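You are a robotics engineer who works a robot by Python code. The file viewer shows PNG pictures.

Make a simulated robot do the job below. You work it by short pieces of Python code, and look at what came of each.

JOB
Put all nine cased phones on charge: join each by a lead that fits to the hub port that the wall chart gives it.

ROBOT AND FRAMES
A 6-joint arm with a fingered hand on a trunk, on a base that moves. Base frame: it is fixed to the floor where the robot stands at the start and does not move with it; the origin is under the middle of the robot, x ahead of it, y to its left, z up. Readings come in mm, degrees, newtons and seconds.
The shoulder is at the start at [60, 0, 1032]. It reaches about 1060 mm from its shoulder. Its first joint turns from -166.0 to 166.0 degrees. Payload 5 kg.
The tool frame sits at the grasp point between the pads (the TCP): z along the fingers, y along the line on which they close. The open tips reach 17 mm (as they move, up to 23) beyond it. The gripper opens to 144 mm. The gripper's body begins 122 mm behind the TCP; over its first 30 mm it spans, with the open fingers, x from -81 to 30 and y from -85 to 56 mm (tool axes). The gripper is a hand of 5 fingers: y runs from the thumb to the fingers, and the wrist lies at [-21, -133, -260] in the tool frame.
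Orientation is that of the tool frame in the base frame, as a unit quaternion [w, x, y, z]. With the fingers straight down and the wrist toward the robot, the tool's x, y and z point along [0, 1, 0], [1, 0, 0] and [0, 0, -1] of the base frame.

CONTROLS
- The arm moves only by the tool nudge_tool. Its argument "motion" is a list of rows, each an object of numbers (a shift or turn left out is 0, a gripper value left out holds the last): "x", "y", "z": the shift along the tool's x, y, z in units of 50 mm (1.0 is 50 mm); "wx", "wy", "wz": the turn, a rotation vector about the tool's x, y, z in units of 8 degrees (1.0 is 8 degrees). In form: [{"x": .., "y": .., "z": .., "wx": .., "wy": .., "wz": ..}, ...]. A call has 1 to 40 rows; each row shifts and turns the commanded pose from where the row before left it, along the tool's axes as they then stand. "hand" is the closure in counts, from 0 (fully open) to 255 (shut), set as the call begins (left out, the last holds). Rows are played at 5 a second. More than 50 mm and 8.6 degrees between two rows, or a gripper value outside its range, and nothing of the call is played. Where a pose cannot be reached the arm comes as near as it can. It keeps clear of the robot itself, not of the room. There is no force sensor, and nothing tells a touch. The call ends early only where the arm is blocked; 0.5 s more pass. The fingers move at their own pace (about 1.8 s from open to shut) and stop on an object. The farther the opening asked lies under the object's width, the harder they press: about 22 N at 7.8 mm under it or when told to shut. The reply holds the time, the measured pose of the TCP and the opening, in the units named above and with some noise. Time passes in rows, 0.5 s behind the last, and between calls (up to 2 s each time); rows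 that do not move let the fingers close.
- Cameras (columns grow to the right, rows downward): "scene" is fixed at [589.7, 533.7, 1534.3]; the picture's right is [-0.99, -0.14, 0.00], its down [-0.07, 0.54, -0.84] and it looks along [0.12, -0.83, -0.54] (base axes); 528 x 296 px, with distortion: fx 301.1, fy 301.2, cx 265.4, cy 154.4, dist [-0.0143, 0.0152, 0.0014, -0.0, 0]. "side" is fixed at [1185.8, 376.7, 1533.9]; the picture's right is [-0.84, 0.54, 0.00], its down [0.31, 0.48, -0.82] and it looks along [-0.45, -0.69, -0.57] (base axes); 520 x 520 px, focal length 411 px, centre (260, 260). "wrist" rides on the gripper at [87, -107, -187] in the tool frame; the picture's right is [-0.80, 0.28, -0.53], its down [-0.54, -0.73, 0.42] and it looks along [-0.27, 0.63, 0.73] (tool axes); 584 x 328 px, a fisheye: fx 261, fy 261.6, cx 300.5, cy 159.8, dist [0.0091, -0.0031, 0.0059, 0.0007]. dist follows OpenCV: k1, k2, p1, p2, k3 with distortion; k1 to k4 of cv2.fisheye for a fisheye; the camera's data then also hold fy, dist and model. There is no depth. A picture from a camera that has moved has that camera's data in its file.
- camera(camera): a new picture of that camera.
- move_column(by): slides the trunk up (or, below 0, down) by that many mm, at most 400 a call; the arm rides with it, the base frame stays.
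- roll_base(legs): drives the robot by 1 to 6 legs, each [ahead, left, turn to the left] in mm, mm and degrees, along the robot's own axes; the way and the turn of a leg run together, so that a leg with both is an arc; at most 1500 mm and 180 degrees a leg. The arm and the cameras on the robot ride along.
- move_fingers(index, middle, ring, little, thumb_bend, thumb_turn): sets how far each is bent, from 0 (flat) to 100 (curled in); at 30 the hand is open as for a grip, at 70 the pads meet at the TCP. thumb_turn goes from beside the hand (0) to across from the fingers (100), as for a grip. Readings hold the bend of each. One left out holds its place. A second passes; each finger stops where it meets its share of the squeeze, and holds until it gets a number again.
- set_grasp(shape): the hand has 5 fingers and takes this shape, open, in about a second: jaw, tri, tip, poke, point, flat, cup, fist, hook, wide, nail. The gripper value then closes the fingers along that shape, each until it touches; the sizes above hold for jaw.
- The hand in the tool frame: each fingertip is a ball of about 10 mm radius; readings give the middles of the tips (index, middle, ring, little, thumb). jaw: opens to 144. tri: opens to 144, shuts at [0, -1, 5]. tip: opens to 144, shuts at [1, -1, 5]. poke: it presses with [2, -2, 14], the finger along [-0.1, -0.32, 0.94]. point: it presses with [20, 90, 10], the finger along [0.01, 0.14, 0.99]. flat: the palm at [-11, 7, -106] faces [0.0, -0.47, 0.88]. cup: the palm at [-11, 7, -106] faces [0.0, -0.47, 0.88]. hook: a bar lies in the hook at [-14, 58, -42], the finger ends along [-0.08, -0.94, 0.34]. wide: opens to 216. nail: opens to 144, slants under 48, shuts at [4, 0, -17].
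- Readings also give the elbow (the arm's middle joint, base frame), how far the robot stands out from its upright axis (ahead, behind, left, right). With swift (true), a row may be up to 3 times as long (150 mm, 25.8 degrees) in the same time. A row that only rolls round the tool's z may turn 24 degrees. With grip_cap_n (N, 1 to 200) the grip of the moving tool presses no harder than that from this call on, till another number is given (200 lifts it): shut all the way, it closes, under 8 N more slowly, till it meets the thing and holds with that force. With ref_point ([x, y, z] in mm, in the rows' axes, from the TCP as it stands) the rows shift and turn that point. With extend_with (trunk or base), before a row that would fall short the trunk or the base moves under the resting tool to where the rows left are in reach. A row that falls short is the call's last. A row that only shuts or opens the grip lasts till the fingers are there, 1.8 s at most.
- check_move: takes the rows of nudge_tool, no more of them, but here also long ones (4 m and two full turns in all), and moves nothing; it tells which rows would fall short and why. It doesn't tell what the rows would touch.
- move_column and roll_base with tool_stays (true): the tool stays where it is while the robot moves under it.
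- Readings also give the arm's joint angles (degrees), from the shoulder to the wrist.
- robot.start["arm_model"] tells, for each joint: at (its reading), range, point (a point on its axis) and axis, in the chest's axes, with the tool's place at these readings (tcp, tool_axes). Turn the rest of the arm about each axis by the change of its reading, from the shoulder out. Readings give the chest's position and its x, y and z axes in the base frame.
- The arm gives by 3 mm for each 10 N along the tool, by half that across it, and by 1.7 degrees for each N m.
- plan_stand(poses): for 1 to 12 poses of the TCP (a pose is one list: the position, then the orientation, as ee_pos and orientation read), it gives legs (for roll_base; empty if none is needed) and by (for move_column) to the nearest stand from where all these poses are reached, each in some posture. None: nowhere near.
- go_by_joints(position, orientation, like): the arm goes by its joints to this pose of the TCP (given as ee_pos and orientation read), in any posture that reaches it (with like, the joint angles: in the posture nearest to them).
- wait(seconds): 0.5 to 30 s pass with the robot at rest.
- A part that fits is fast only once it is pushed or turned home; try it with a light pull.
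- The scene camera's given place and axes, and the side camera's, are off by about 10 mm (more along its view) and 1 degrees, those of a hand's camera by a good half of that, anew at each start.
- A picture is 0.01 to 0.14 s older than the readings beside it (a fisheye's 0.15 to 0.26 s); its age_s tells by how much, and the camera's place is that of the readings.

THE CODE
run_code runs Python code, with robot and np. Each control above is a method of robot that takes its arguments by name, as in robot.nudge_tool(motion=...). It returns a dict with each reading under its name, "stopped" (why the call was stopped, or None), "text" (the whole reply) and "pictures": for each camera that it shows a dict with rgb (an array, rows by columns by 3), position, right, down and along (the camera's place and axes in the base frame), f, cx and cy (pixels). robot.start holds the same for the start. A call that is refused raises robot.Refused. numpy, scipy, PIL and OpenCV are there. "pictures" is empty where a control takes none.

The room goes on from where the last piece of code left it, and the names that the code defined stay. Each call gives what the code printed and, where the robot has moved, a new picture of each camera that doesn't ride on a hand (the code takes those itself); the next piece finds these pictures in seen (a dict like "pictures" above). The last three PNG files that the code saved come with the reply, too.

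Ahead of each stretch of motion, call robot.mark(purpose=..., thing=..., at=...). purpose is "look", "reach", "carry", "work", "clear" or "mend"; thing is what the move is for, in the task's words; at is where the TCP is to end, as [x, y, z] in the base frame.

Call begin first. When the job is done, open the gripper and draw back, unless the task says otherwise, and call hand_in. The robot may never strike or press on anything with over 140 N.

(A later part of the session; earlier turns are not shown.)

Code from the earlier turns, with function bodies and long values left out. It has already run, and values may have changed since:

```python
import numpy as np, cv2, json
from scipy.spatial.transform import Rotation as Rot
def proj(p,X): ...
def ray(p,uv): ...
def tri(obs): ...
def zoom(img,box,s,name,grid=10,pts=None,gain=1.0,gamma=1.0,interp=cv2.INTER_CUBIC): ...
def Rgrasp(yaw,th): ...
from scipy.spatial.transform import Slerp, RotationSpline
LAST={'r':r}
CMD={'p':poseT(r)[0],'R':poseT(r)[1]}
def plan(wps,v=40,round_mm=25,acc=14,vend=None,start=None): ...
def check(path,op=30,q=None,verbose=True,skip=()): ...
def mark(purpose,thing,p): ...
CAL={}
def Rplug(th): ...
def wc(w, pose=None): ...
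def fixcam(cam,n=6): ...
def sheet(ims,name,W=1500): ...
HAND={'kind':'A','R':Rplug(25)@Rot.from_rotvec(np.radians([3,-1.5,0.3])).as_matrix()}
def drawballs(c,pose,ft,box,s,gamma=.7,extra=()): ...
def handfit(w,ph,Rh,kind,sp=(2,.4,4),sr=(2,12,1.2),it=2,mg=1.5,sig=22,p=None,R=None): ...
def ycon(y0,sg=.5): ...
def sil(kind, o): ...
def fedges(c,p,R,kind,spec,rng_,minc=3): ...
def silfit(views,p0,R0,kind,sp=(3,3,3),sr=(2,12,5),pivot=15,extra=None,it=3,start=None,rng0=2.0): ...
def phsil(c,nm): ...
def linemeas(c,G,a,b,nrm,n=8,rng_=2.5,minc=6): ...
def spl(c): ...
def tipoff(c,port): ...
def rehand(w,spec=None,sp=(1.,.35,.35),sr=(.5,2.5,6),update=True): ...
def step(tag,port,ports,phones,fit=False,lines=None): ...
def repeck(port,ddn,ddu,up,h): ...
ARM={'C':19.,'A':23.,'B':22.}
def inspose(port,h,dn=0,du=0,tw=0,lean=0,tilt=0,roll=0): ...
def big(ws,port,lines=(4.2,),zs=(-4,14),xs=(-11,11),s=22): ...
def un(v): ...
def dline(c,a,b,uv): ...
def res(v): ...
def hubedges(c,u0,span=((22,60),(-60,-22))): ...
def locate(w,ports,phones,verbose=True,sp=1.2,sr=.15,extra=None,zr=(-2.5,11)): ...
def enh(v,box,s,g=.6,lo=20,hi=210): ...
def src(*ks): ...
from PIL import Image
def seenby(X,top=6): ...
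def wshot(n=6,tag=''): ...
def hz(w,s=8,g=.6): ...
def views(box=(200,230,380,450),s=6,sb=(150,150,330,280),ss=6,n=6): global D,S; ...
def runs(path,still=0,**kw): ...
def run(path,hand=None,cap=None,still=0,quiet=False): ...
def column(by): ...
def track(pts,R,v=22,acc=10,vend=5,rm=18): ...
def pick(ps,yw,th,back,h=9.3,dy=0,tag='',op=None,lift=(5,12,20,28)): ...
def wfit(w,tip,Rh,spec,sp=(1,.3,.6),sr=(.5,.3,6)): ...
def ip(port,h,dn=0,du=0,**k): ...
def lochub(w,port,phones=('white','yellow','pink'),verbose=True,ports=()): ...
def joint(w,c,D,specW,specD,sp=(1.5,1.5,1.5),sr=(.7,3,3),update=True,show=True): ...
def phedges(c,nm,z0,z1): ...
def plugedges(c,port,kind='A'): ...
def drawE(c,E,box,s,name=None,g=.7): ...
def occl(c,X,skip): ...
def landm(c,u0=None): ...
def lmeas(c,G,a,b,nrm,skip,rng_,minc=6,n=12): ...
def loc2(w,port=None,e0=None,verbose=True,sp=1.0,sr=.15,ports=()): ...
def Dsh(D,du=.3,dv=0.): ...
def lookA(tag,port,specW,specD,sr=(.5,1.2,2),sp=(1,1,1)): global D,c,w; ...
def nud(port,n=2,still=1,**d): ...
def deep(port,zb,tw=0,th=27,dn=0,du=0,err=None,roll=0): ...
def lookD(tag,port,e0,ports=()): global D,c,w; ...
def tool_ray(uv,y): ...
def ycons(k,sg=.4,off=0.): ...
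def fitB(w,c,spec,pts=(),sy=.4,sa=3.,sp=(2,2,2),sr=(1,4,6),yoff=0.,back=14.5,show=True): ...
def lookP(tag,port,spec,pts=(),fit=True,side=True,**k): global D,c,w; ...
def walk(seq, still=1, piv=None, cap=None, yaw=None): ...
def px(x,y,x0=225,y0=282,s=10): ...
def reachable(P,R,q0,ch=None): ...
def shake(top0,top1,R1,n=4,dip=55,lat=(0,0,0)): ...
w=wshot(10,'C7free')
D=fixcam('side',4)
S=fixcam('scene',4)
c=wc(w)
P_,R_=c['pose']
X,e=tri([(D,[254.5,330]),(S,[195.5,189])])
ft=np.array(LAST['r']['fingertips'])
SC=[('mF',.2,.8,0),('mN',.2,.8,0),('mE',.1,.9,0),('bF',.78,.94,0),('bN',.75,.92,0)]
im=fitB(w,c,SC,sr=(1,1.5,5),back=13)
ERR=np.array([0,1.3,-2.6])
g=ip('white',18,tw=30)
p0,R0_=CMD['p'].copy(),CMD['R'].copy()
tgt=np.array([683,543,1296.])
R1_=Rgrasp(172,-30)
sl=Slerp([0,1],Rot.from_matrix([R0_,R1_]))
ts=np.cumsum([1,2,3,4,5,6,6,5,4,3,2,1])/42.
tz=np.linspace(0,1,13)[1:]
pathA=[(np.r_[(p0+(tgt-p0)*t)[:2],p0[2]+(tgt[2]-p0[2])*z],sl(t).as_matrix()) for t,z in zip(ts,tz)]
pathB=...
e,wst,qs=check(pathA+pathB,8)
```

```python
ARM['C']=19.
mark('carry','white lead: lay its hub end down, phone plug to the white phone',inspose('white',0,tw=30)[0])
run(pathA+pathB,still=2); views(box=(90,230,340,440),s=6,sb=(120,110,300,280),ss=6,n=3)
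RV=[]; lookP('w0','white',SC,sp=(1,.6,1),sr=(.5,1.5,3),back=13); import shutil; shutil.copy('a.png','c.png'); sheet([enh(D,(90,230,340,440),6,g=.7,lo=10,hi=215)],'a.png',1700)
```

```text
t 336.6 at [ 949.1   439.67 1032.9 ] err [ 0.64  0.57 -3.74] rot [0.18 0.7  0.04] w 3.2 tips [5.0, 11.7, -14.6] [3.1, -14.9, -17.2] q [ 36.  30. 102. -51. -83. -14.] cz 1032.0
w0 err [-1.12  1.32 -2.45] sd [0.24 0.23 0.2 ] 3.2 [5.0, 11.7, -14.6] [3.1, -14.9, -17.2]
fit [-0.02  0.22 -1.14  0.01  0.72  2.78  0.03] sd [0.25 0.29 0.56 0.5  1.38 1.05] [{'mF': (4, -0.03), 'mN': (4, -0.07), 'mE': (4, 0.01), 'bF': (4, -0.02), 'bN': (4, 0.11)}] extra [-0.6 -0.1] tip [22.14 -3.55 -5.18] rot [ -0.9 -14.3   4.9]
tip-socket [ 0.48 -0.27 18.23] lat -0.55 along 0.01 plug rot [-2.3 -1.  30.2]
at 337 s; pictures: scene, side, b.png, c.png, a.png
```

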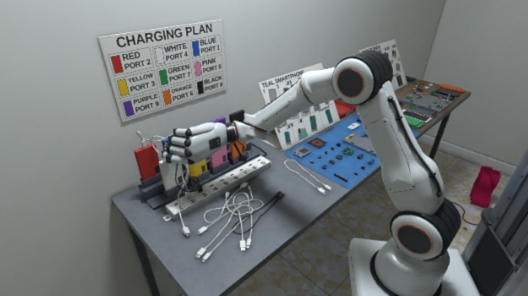

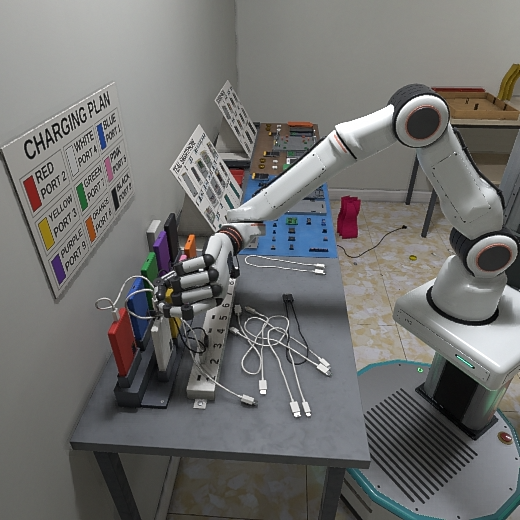

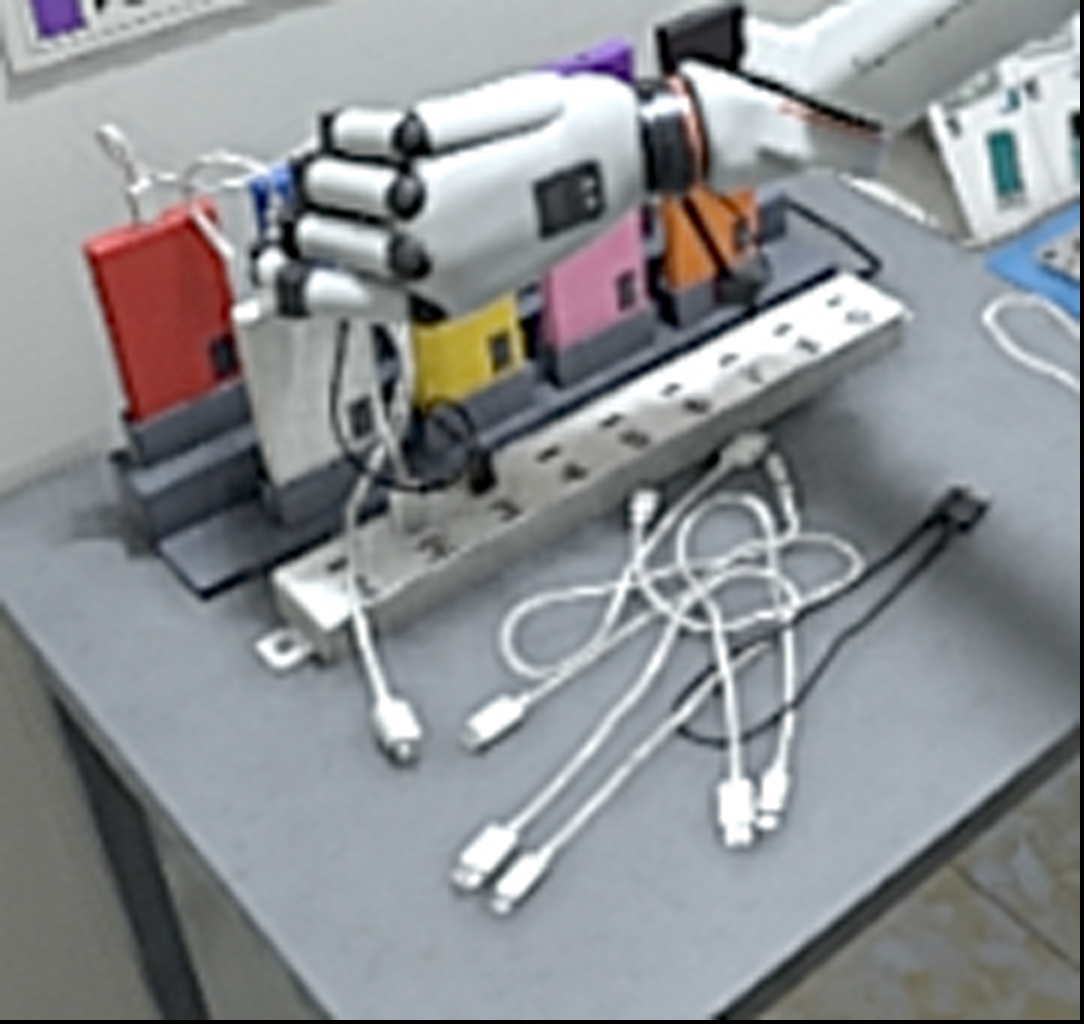

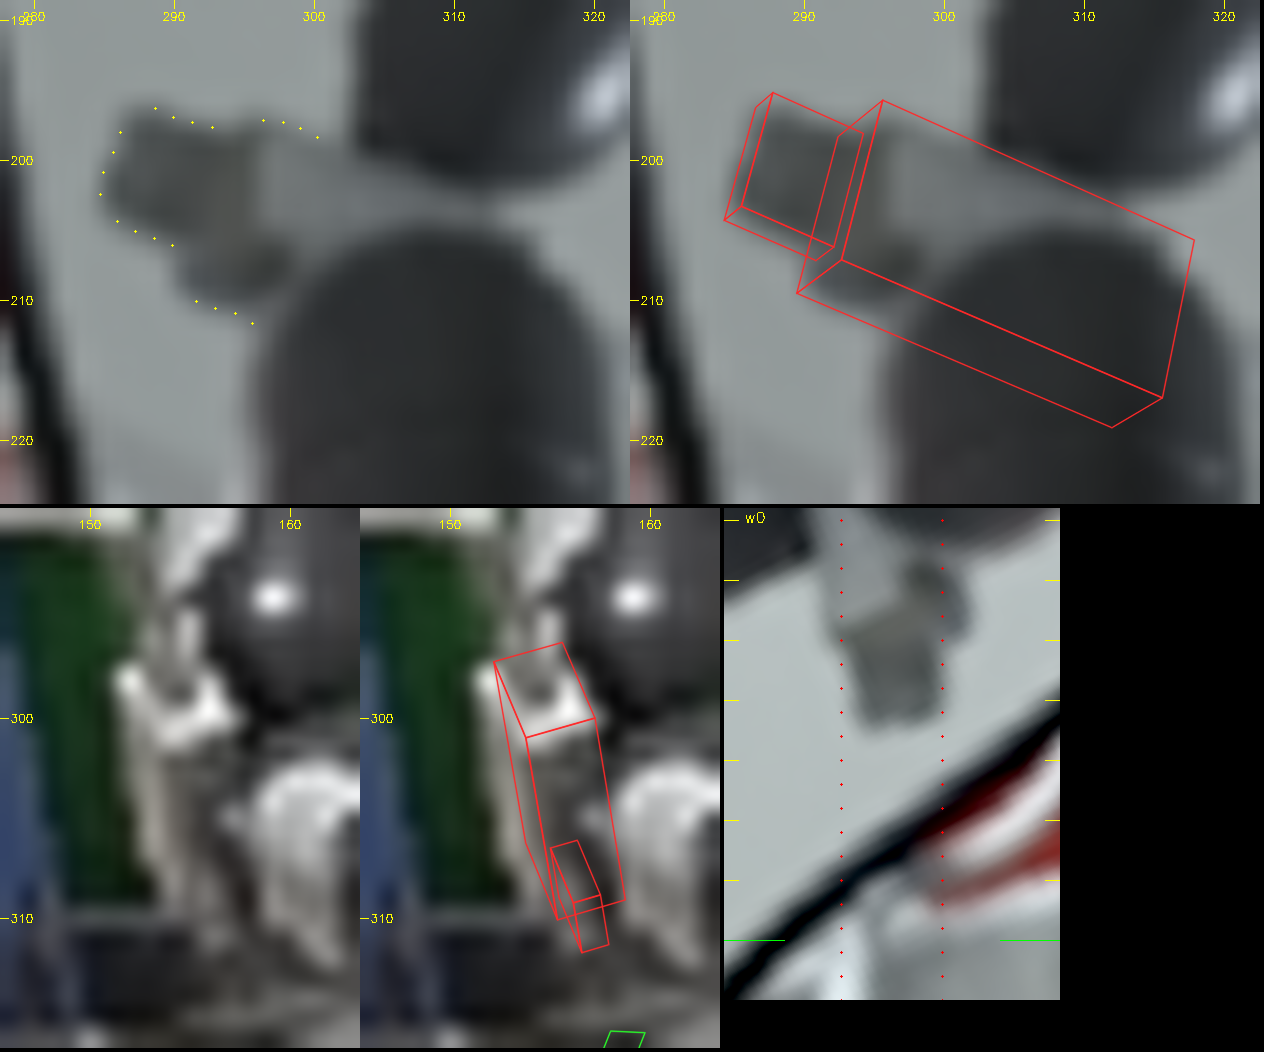

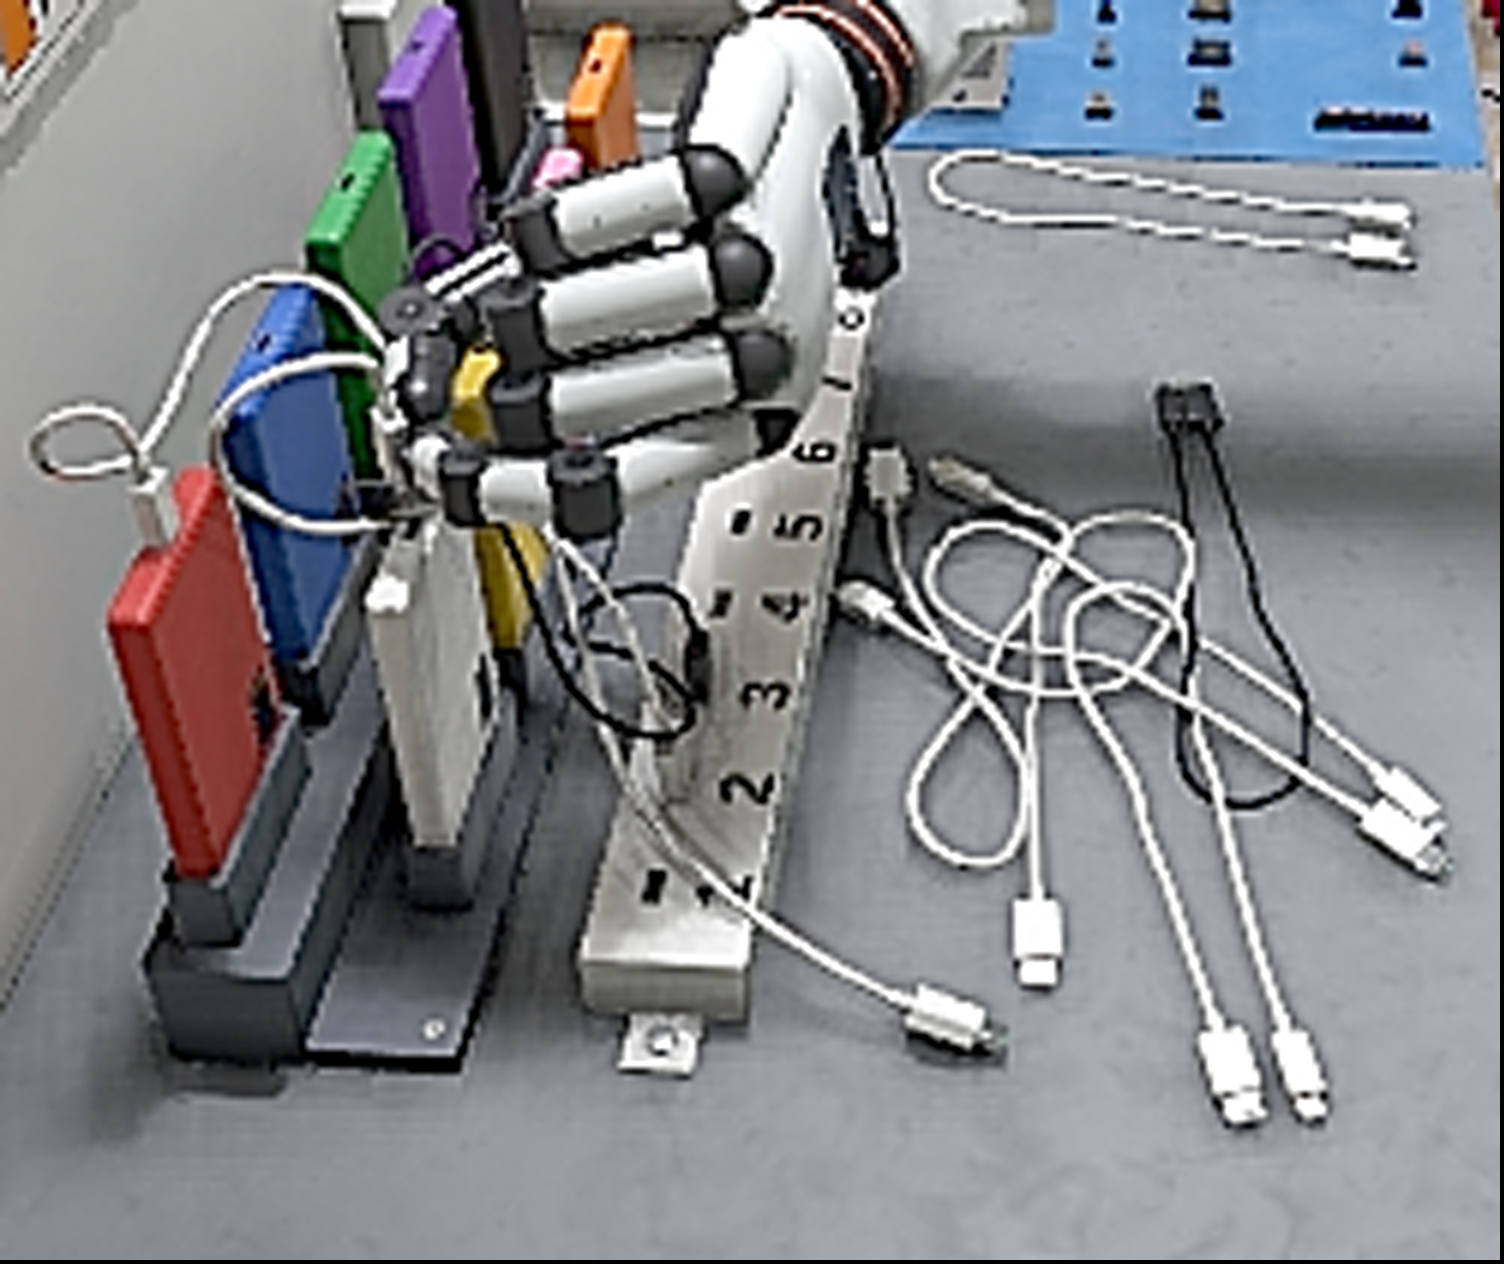

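```python
w=wshot(14,'w0b'); D=fixcam('side',12); S=fixcam('scene',12)
c=loc2(w,'white',e0=ERR)
X=CAL['X']['white']; print(X)
a=zoom(w['avg'],(0,0,584,328),3,'a.png',50,gamma=.8)
uv=proj(c,X)[0]; uvd=proj(D,X)[0]; uvs=proj(S,X)[0]; print(uv,uvd,uvs)
sheet([zoom(w['avg'],(uv[0]-70,uv[1]-60,uv[0]+70,uv[1]+50),7,None,pts=[uv],gamma=.9),zoom(D['avg'],(uvd[0]-30,uvd[1]-40,uvd[0]+30,uvd[1]+25),12,None,pts=[uvd],gamma=.8)],'b.png',1750)
sheet([enh(D,(200,230,380,450),5,g=.7,lo=10,hi=215),enh(S,(150,130,300,270),6,g=.7,lo=10,hi=215)],'c.png',1850)
```

```text
loc-cmd [-1.13  1.32 -2.44] [0.14 0.54 0.22] read-cmd [-0.23  0.84 -3.8 ] sd [0.24 0.23 0.2 ] {'blueT': 0.4, 'greenL0': 0.4, 'whiteL1': 0.0, 'whiteR0': 0.1, 'whiteR1': 0.1, 'whiteT': -0.3, 'yellowL0': 0.2, 'yellowL1': -0.2, 'yellowR0': -0.2, 'yellowR1': 0.1, 'yellowT': -0.1, 'pinkL0': -0.2, 'h2bF': 0.9, 'h3bF': 0.1, 'hub340': 0.2} {}
[941.86 434.9  994.25]
[267.82 189.85] [158.24 317.34] [168.85 157.44]
at 337 s; pictures: a.png, b.png, c.png
```

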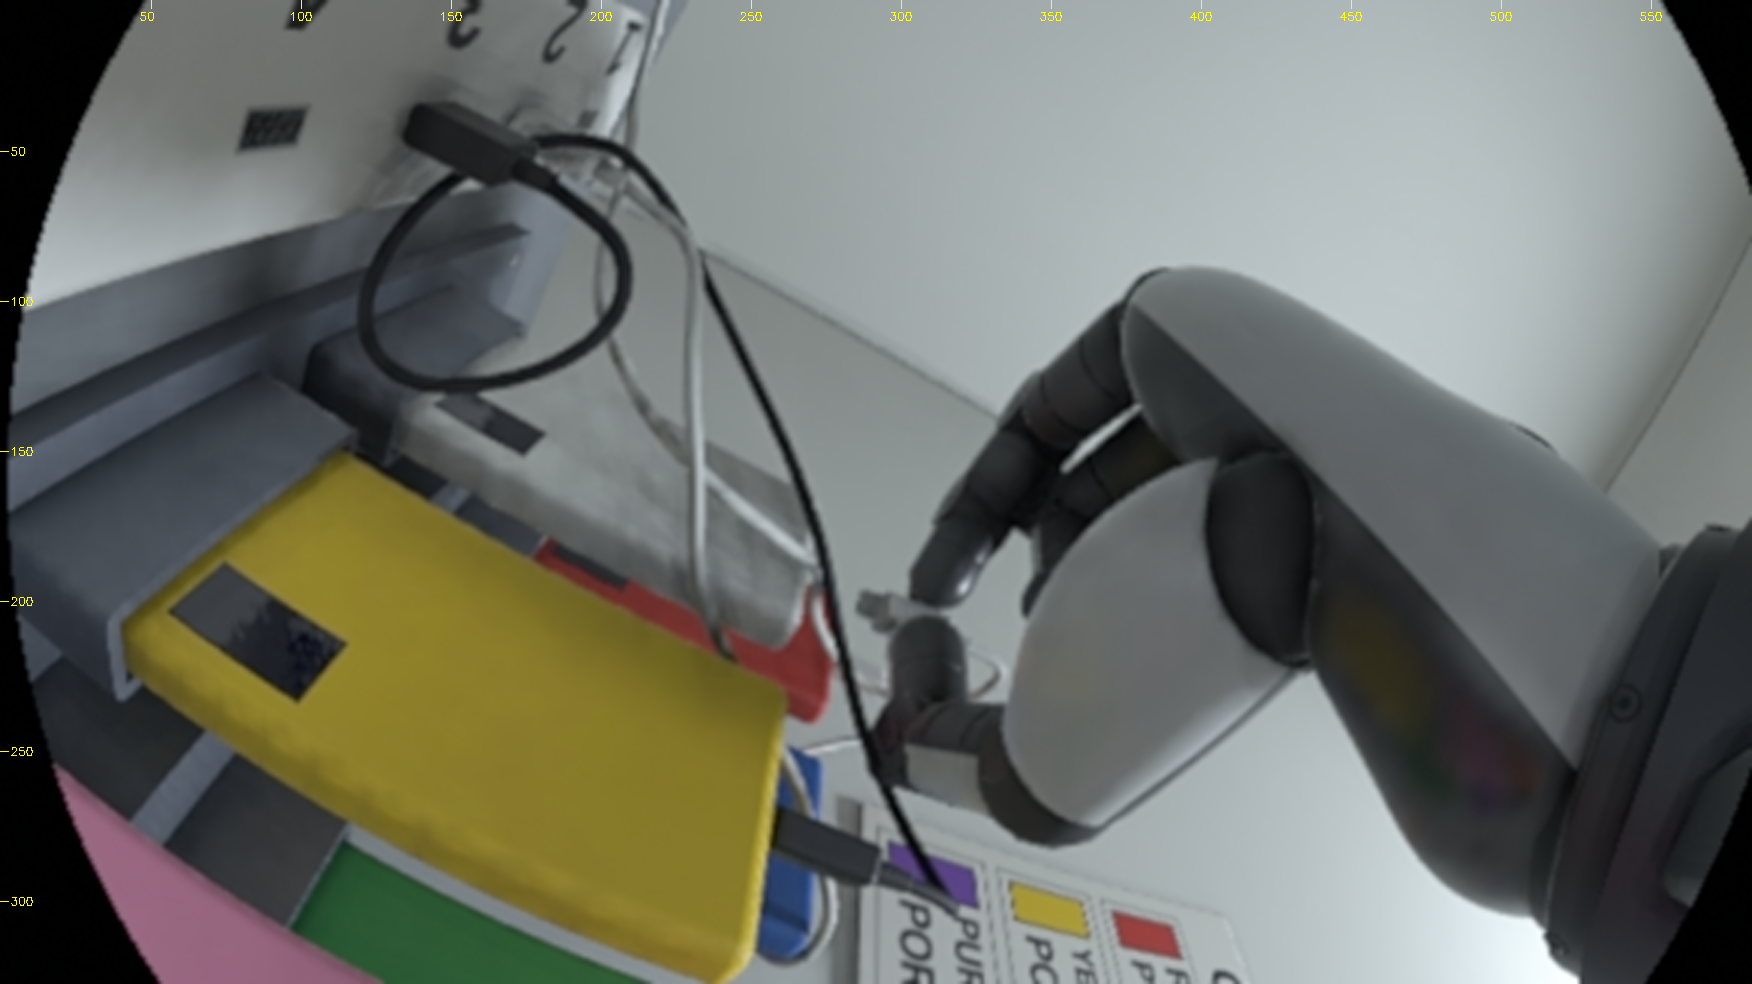

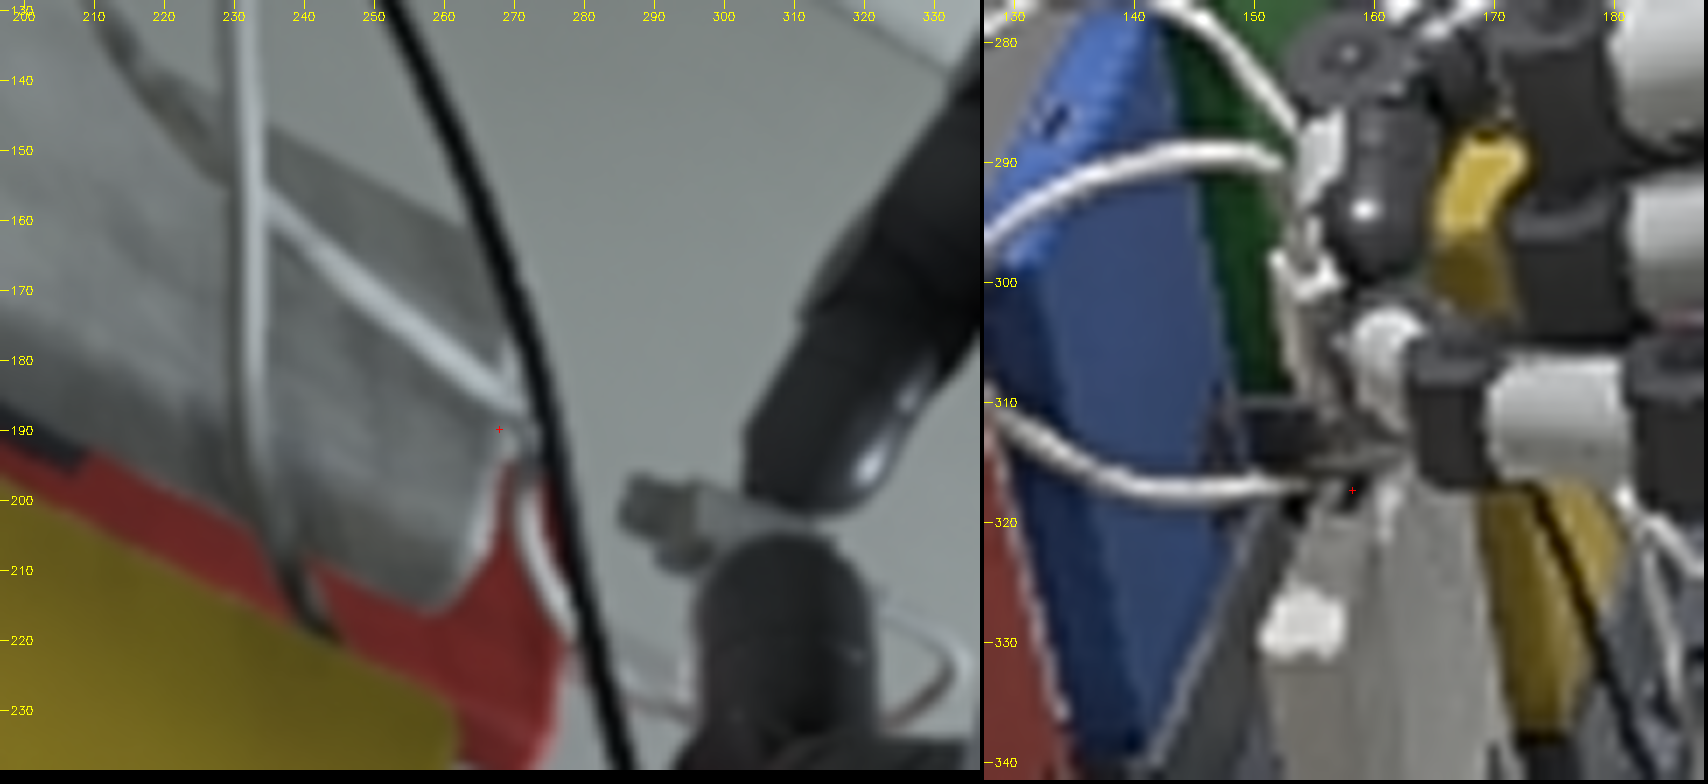

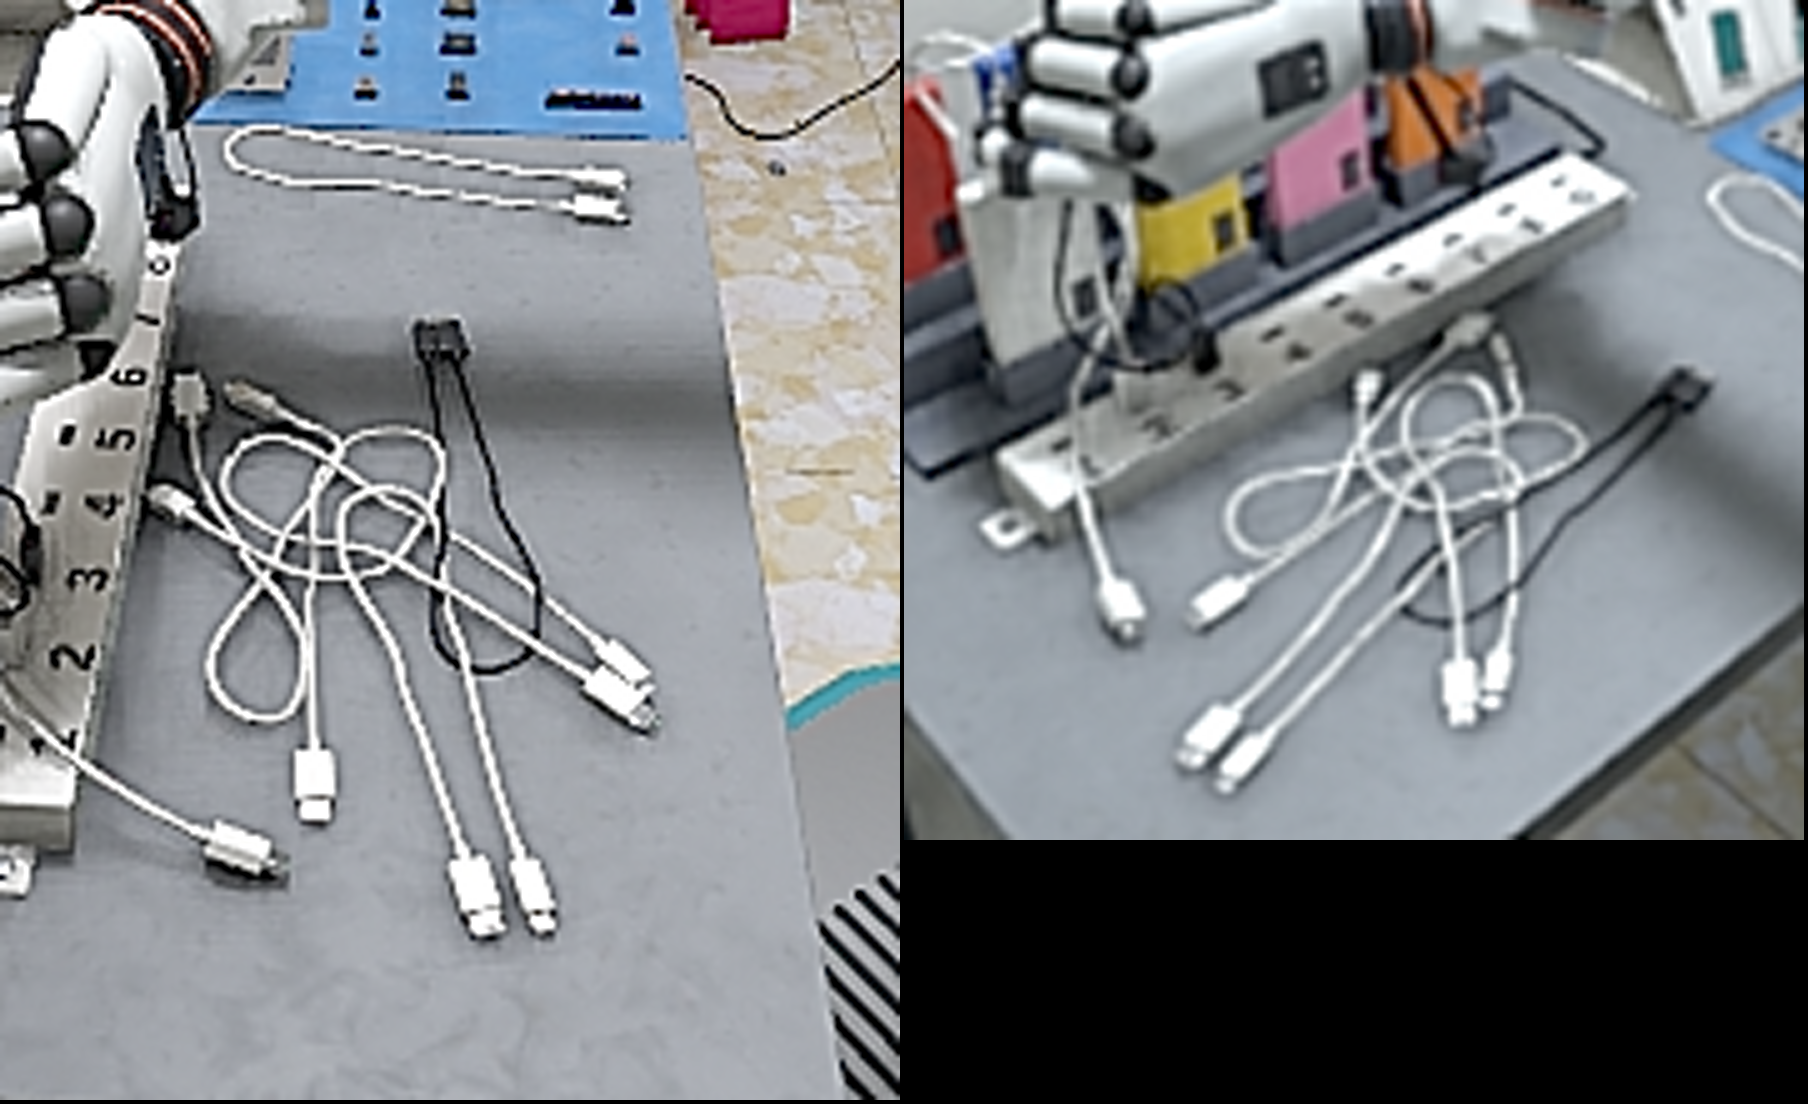

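```python
ERR=np.array([-1.0,1.3,-2.5])
tgt=ip('white',5,0,13,tw=0)
path=plan([ip('white',14,0,9,tw=12),tgt],v=26,acc=13,vend=6); check(path,8)
mark('carry','lead 7 phone plug to the white phone',ip('white',0)[0])
run(path,still=1)
RV.clear()
o=lookP('w1','white',SC,fit=False)
uv=proj(c,X)[0]; uvd=proj(D,X)[0]
sheet([zoom(w['avg'],(uv[0]-70,uv[1]-60,uv[0]+70,uv[1]+50),7,None,pts=[uv],gamma=.9),zoom(D['avg'],(uvd[0]-30,uvd[1]-40,uvd[0]+30,uvd[1]+25),12,None,pts=[uvd],gamma=.8)],'b.png',1750)
```

```text
rows 9 ikerr 0.0 qend [ 21.  22. 118. -11. -60. -49.] qmin [ 21.  22. 103. -50. -82. -49.] qmax [ 36.  29. 118. -11. -60. -17.] dq [2. 2. 3. 7. 4. 6.]
  clear {'hub': (60.4, 77, 0), 'front': (6.3, 14, 8), 'back': (32.8, 14, 0)}
t 339.0 at [ 949.66  449.16 1022.1 ] err [-0.56  0.98 -1.4 ] rot [0.18 0.54 0.29] w 2.9 tips [5.1, 11.0, -15.2] [3.1, -14.9, -17.2] q [ 21.  22. 118. -11. -60. -49.] cz 1032.0
w1 err [-1.49  1.2  -1.26] sd [0.27 0.2  0.16] 2.9 [5.1, 11.0, -15.2] [3.1, -14.9, -17.2]
tip-socket [-0.62 12.92  6.29] lat 11.91 along 5.05 plug rot [0.2 0.4 0.3]
at 339 s; pictures: scene, side, a.png, b.png
```

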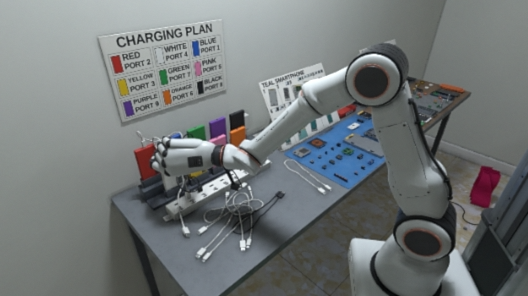

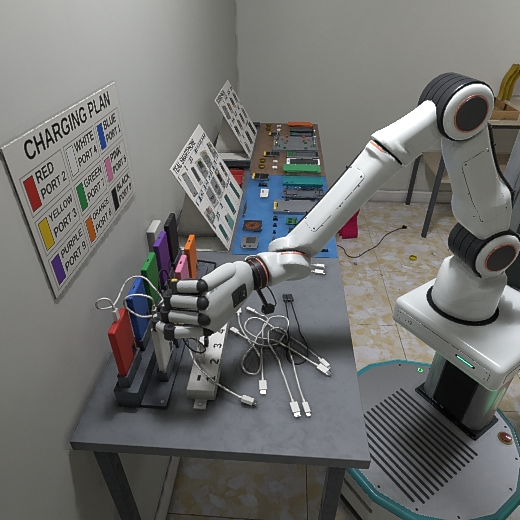

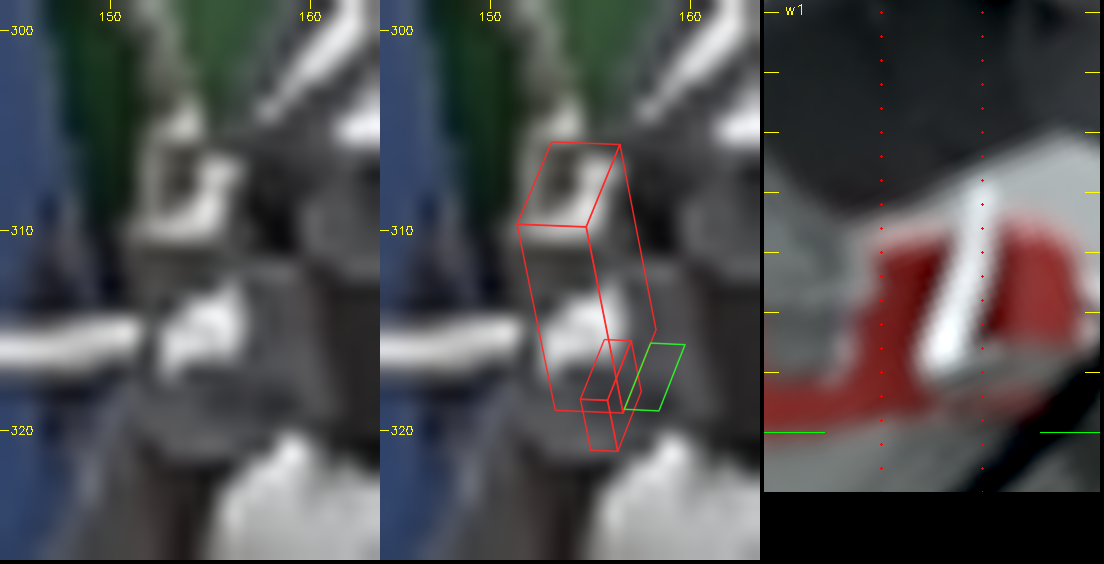

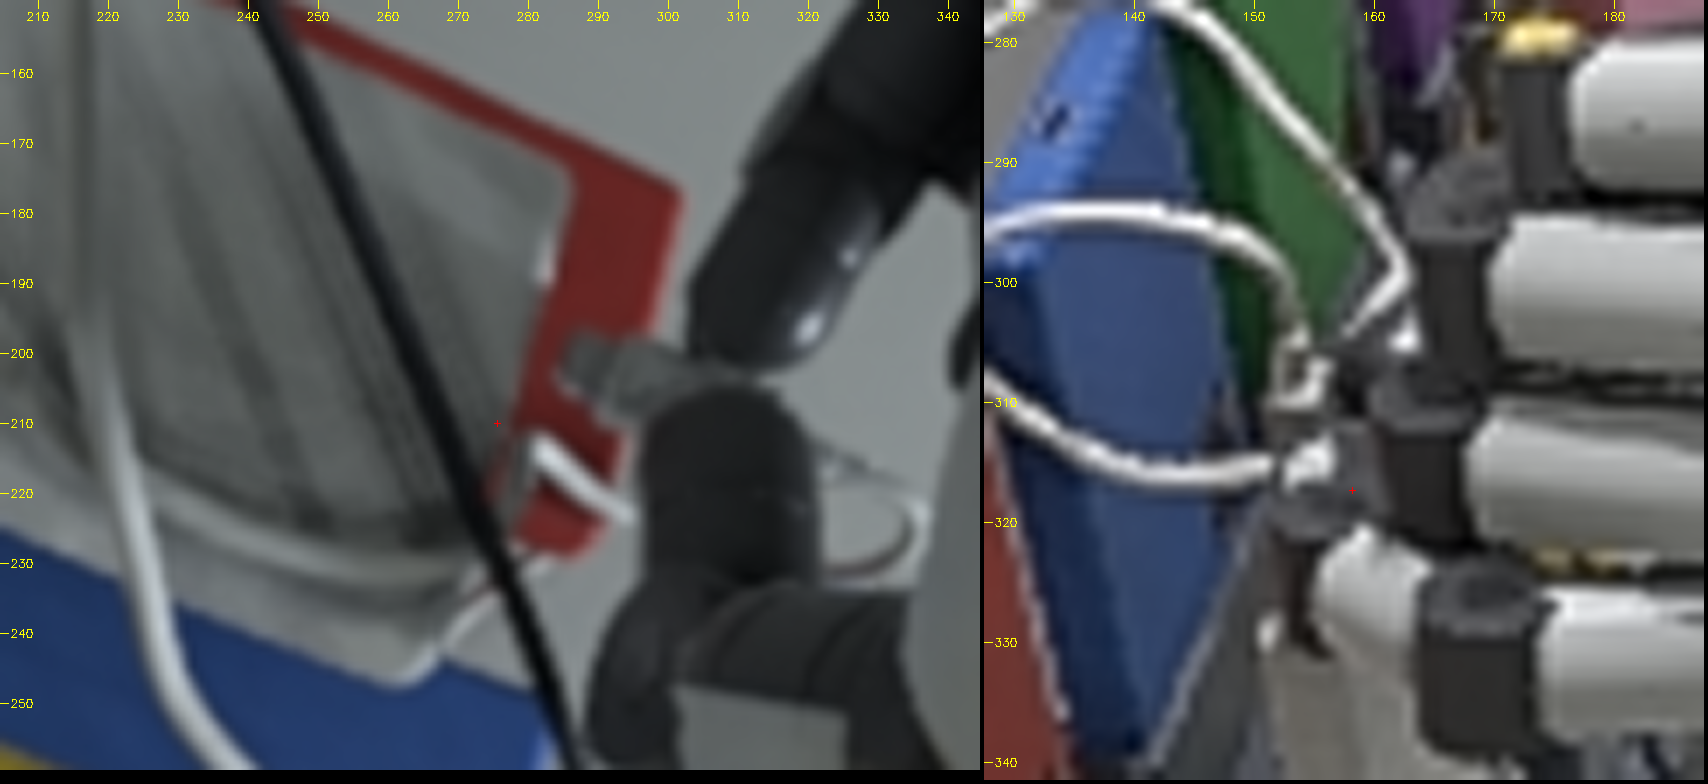

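```python
def onn(c,uv,n):
    d=ray(c,uv)[0]; t=(n-c['position'][0])/d[0]; return c['position']+t*d
print(c['position'])
for uv,n in [((265,231),933),((272,230),935),((277,222),942),((279.5,214),950),((279.5,214),960),((279.5,214),970),((294,223),980),((294,223),1000)]:
    P=onn(c,uv,n); print(uv,(P-X).round(1),proj(D,P)[0].round(1))
print(proj(D,X+[[0,0,0],[10,0,2],[20,0,2],[0,-10,2]]))
sheet([zoom(w['avg'],(255,195,305,245),16,None,gamma=.8),zoom(S['avg'],(140,120,220,200),10,None,gamma=.8)],'a.png',1750)
```

```text
[748.01 341.53 940.17]
(265, 231) [ -8.9 -24.4  -5.9] [166.3 311.4]
(272, 230) [ -6.9 -20.7  -0.1] [164.4 310.4]
(277, 222) [ 0.1 -9.6  4.1] [159.2 312.4]
(279.5, 214) [8.1 1.9 6.8] [153.3 315.2]
(279.5, 214) [18.1  6.6  9.8] [147.3 315.5]
(279.5, 214) [28.1 11.3 12.8] [141.1 315.8]
(294, 223) [38.1 12.9 33.3] [133.8 308. ]
(294, 223) [58.1 22.  40.9] [120.9 307.7]
[[158.24 317.34]
 [153.   316.35]
 [147.91 316.14]
 [159.45 313.09]]
at 339 s; pictures: a.png
```

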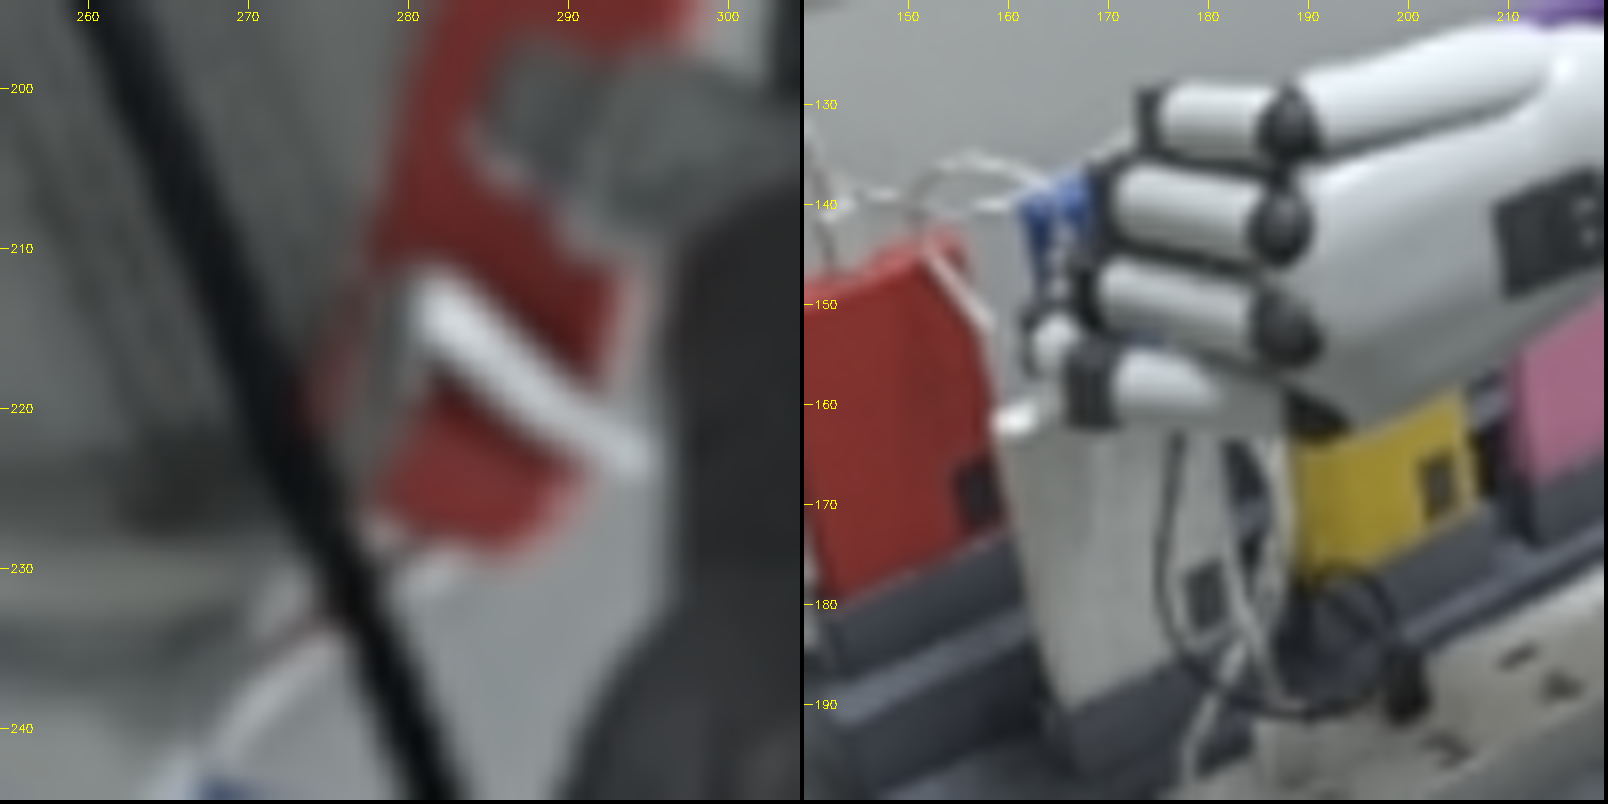

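```python
ERR=np.array([-1.4,1.2,-1.3])
path=[ip('white',1.8,0.5,10.5),ip('white',1.1,2,3),ip('white',1.1,3.5,-5),ip('white',1.1,4,-8.5),ip('white',1.3,1.5,-4),ip('white',1.4,0,0)]
check(path,8)
run(path,still=1)
o=lookP('w2','white',SC,fit=False)
uv=proj(c,X)[0]; uvd=proj(D,X)[0]
sheet([zoom(w['avg'],(255,180,325,245),14,None,pts=[uv],gamma=.8),zoom(D['avg'],(uvd[0]-30,uvd[1]-40,uvd[0]+30,uvd[1]+25),12,None,pts=[uvd],gamma=.8)],'b.png',1750)
```

```text
rows 6 ikerr 0.0 qend [ 23.  22. 119. -12. -62. -48.] qmin [ 22.  22. 118. -14. -62. -49.] qmax [ 24.  22. 119. -11. -61. -47.] dq [1. 0. 0. 1. 0. 1.]
  clear {'table': (69.2, 77, 1), 'front': (-0.2, 14, 3), 'back': (41.0, 0, 3)}
t 341.1 at [ 948.83  436.57 1015.3 ] err [-1.8   1.29 -3.4 ] rot [0.18 0.54 0.29] w 2.9 tips [5.1, 11.0, -15.2] [3.1, -14.9, -17.2] q [ 23.  22. 119. -13. -61. -48.] cz 1032.0
w2 err [-1.54  1.25 -1.37] sd [0.28 0.2  0.16] 2.9 [5.1, 11.0, -15.2] [3.1, -14.9, -17.2]
tip-socket [-0.28  0.06  1.38] lat 0.18 along -0.22 plug rot [0.1 0.4 0.3]
at 341 s; pictures: scene, side, a.png, b.png
```

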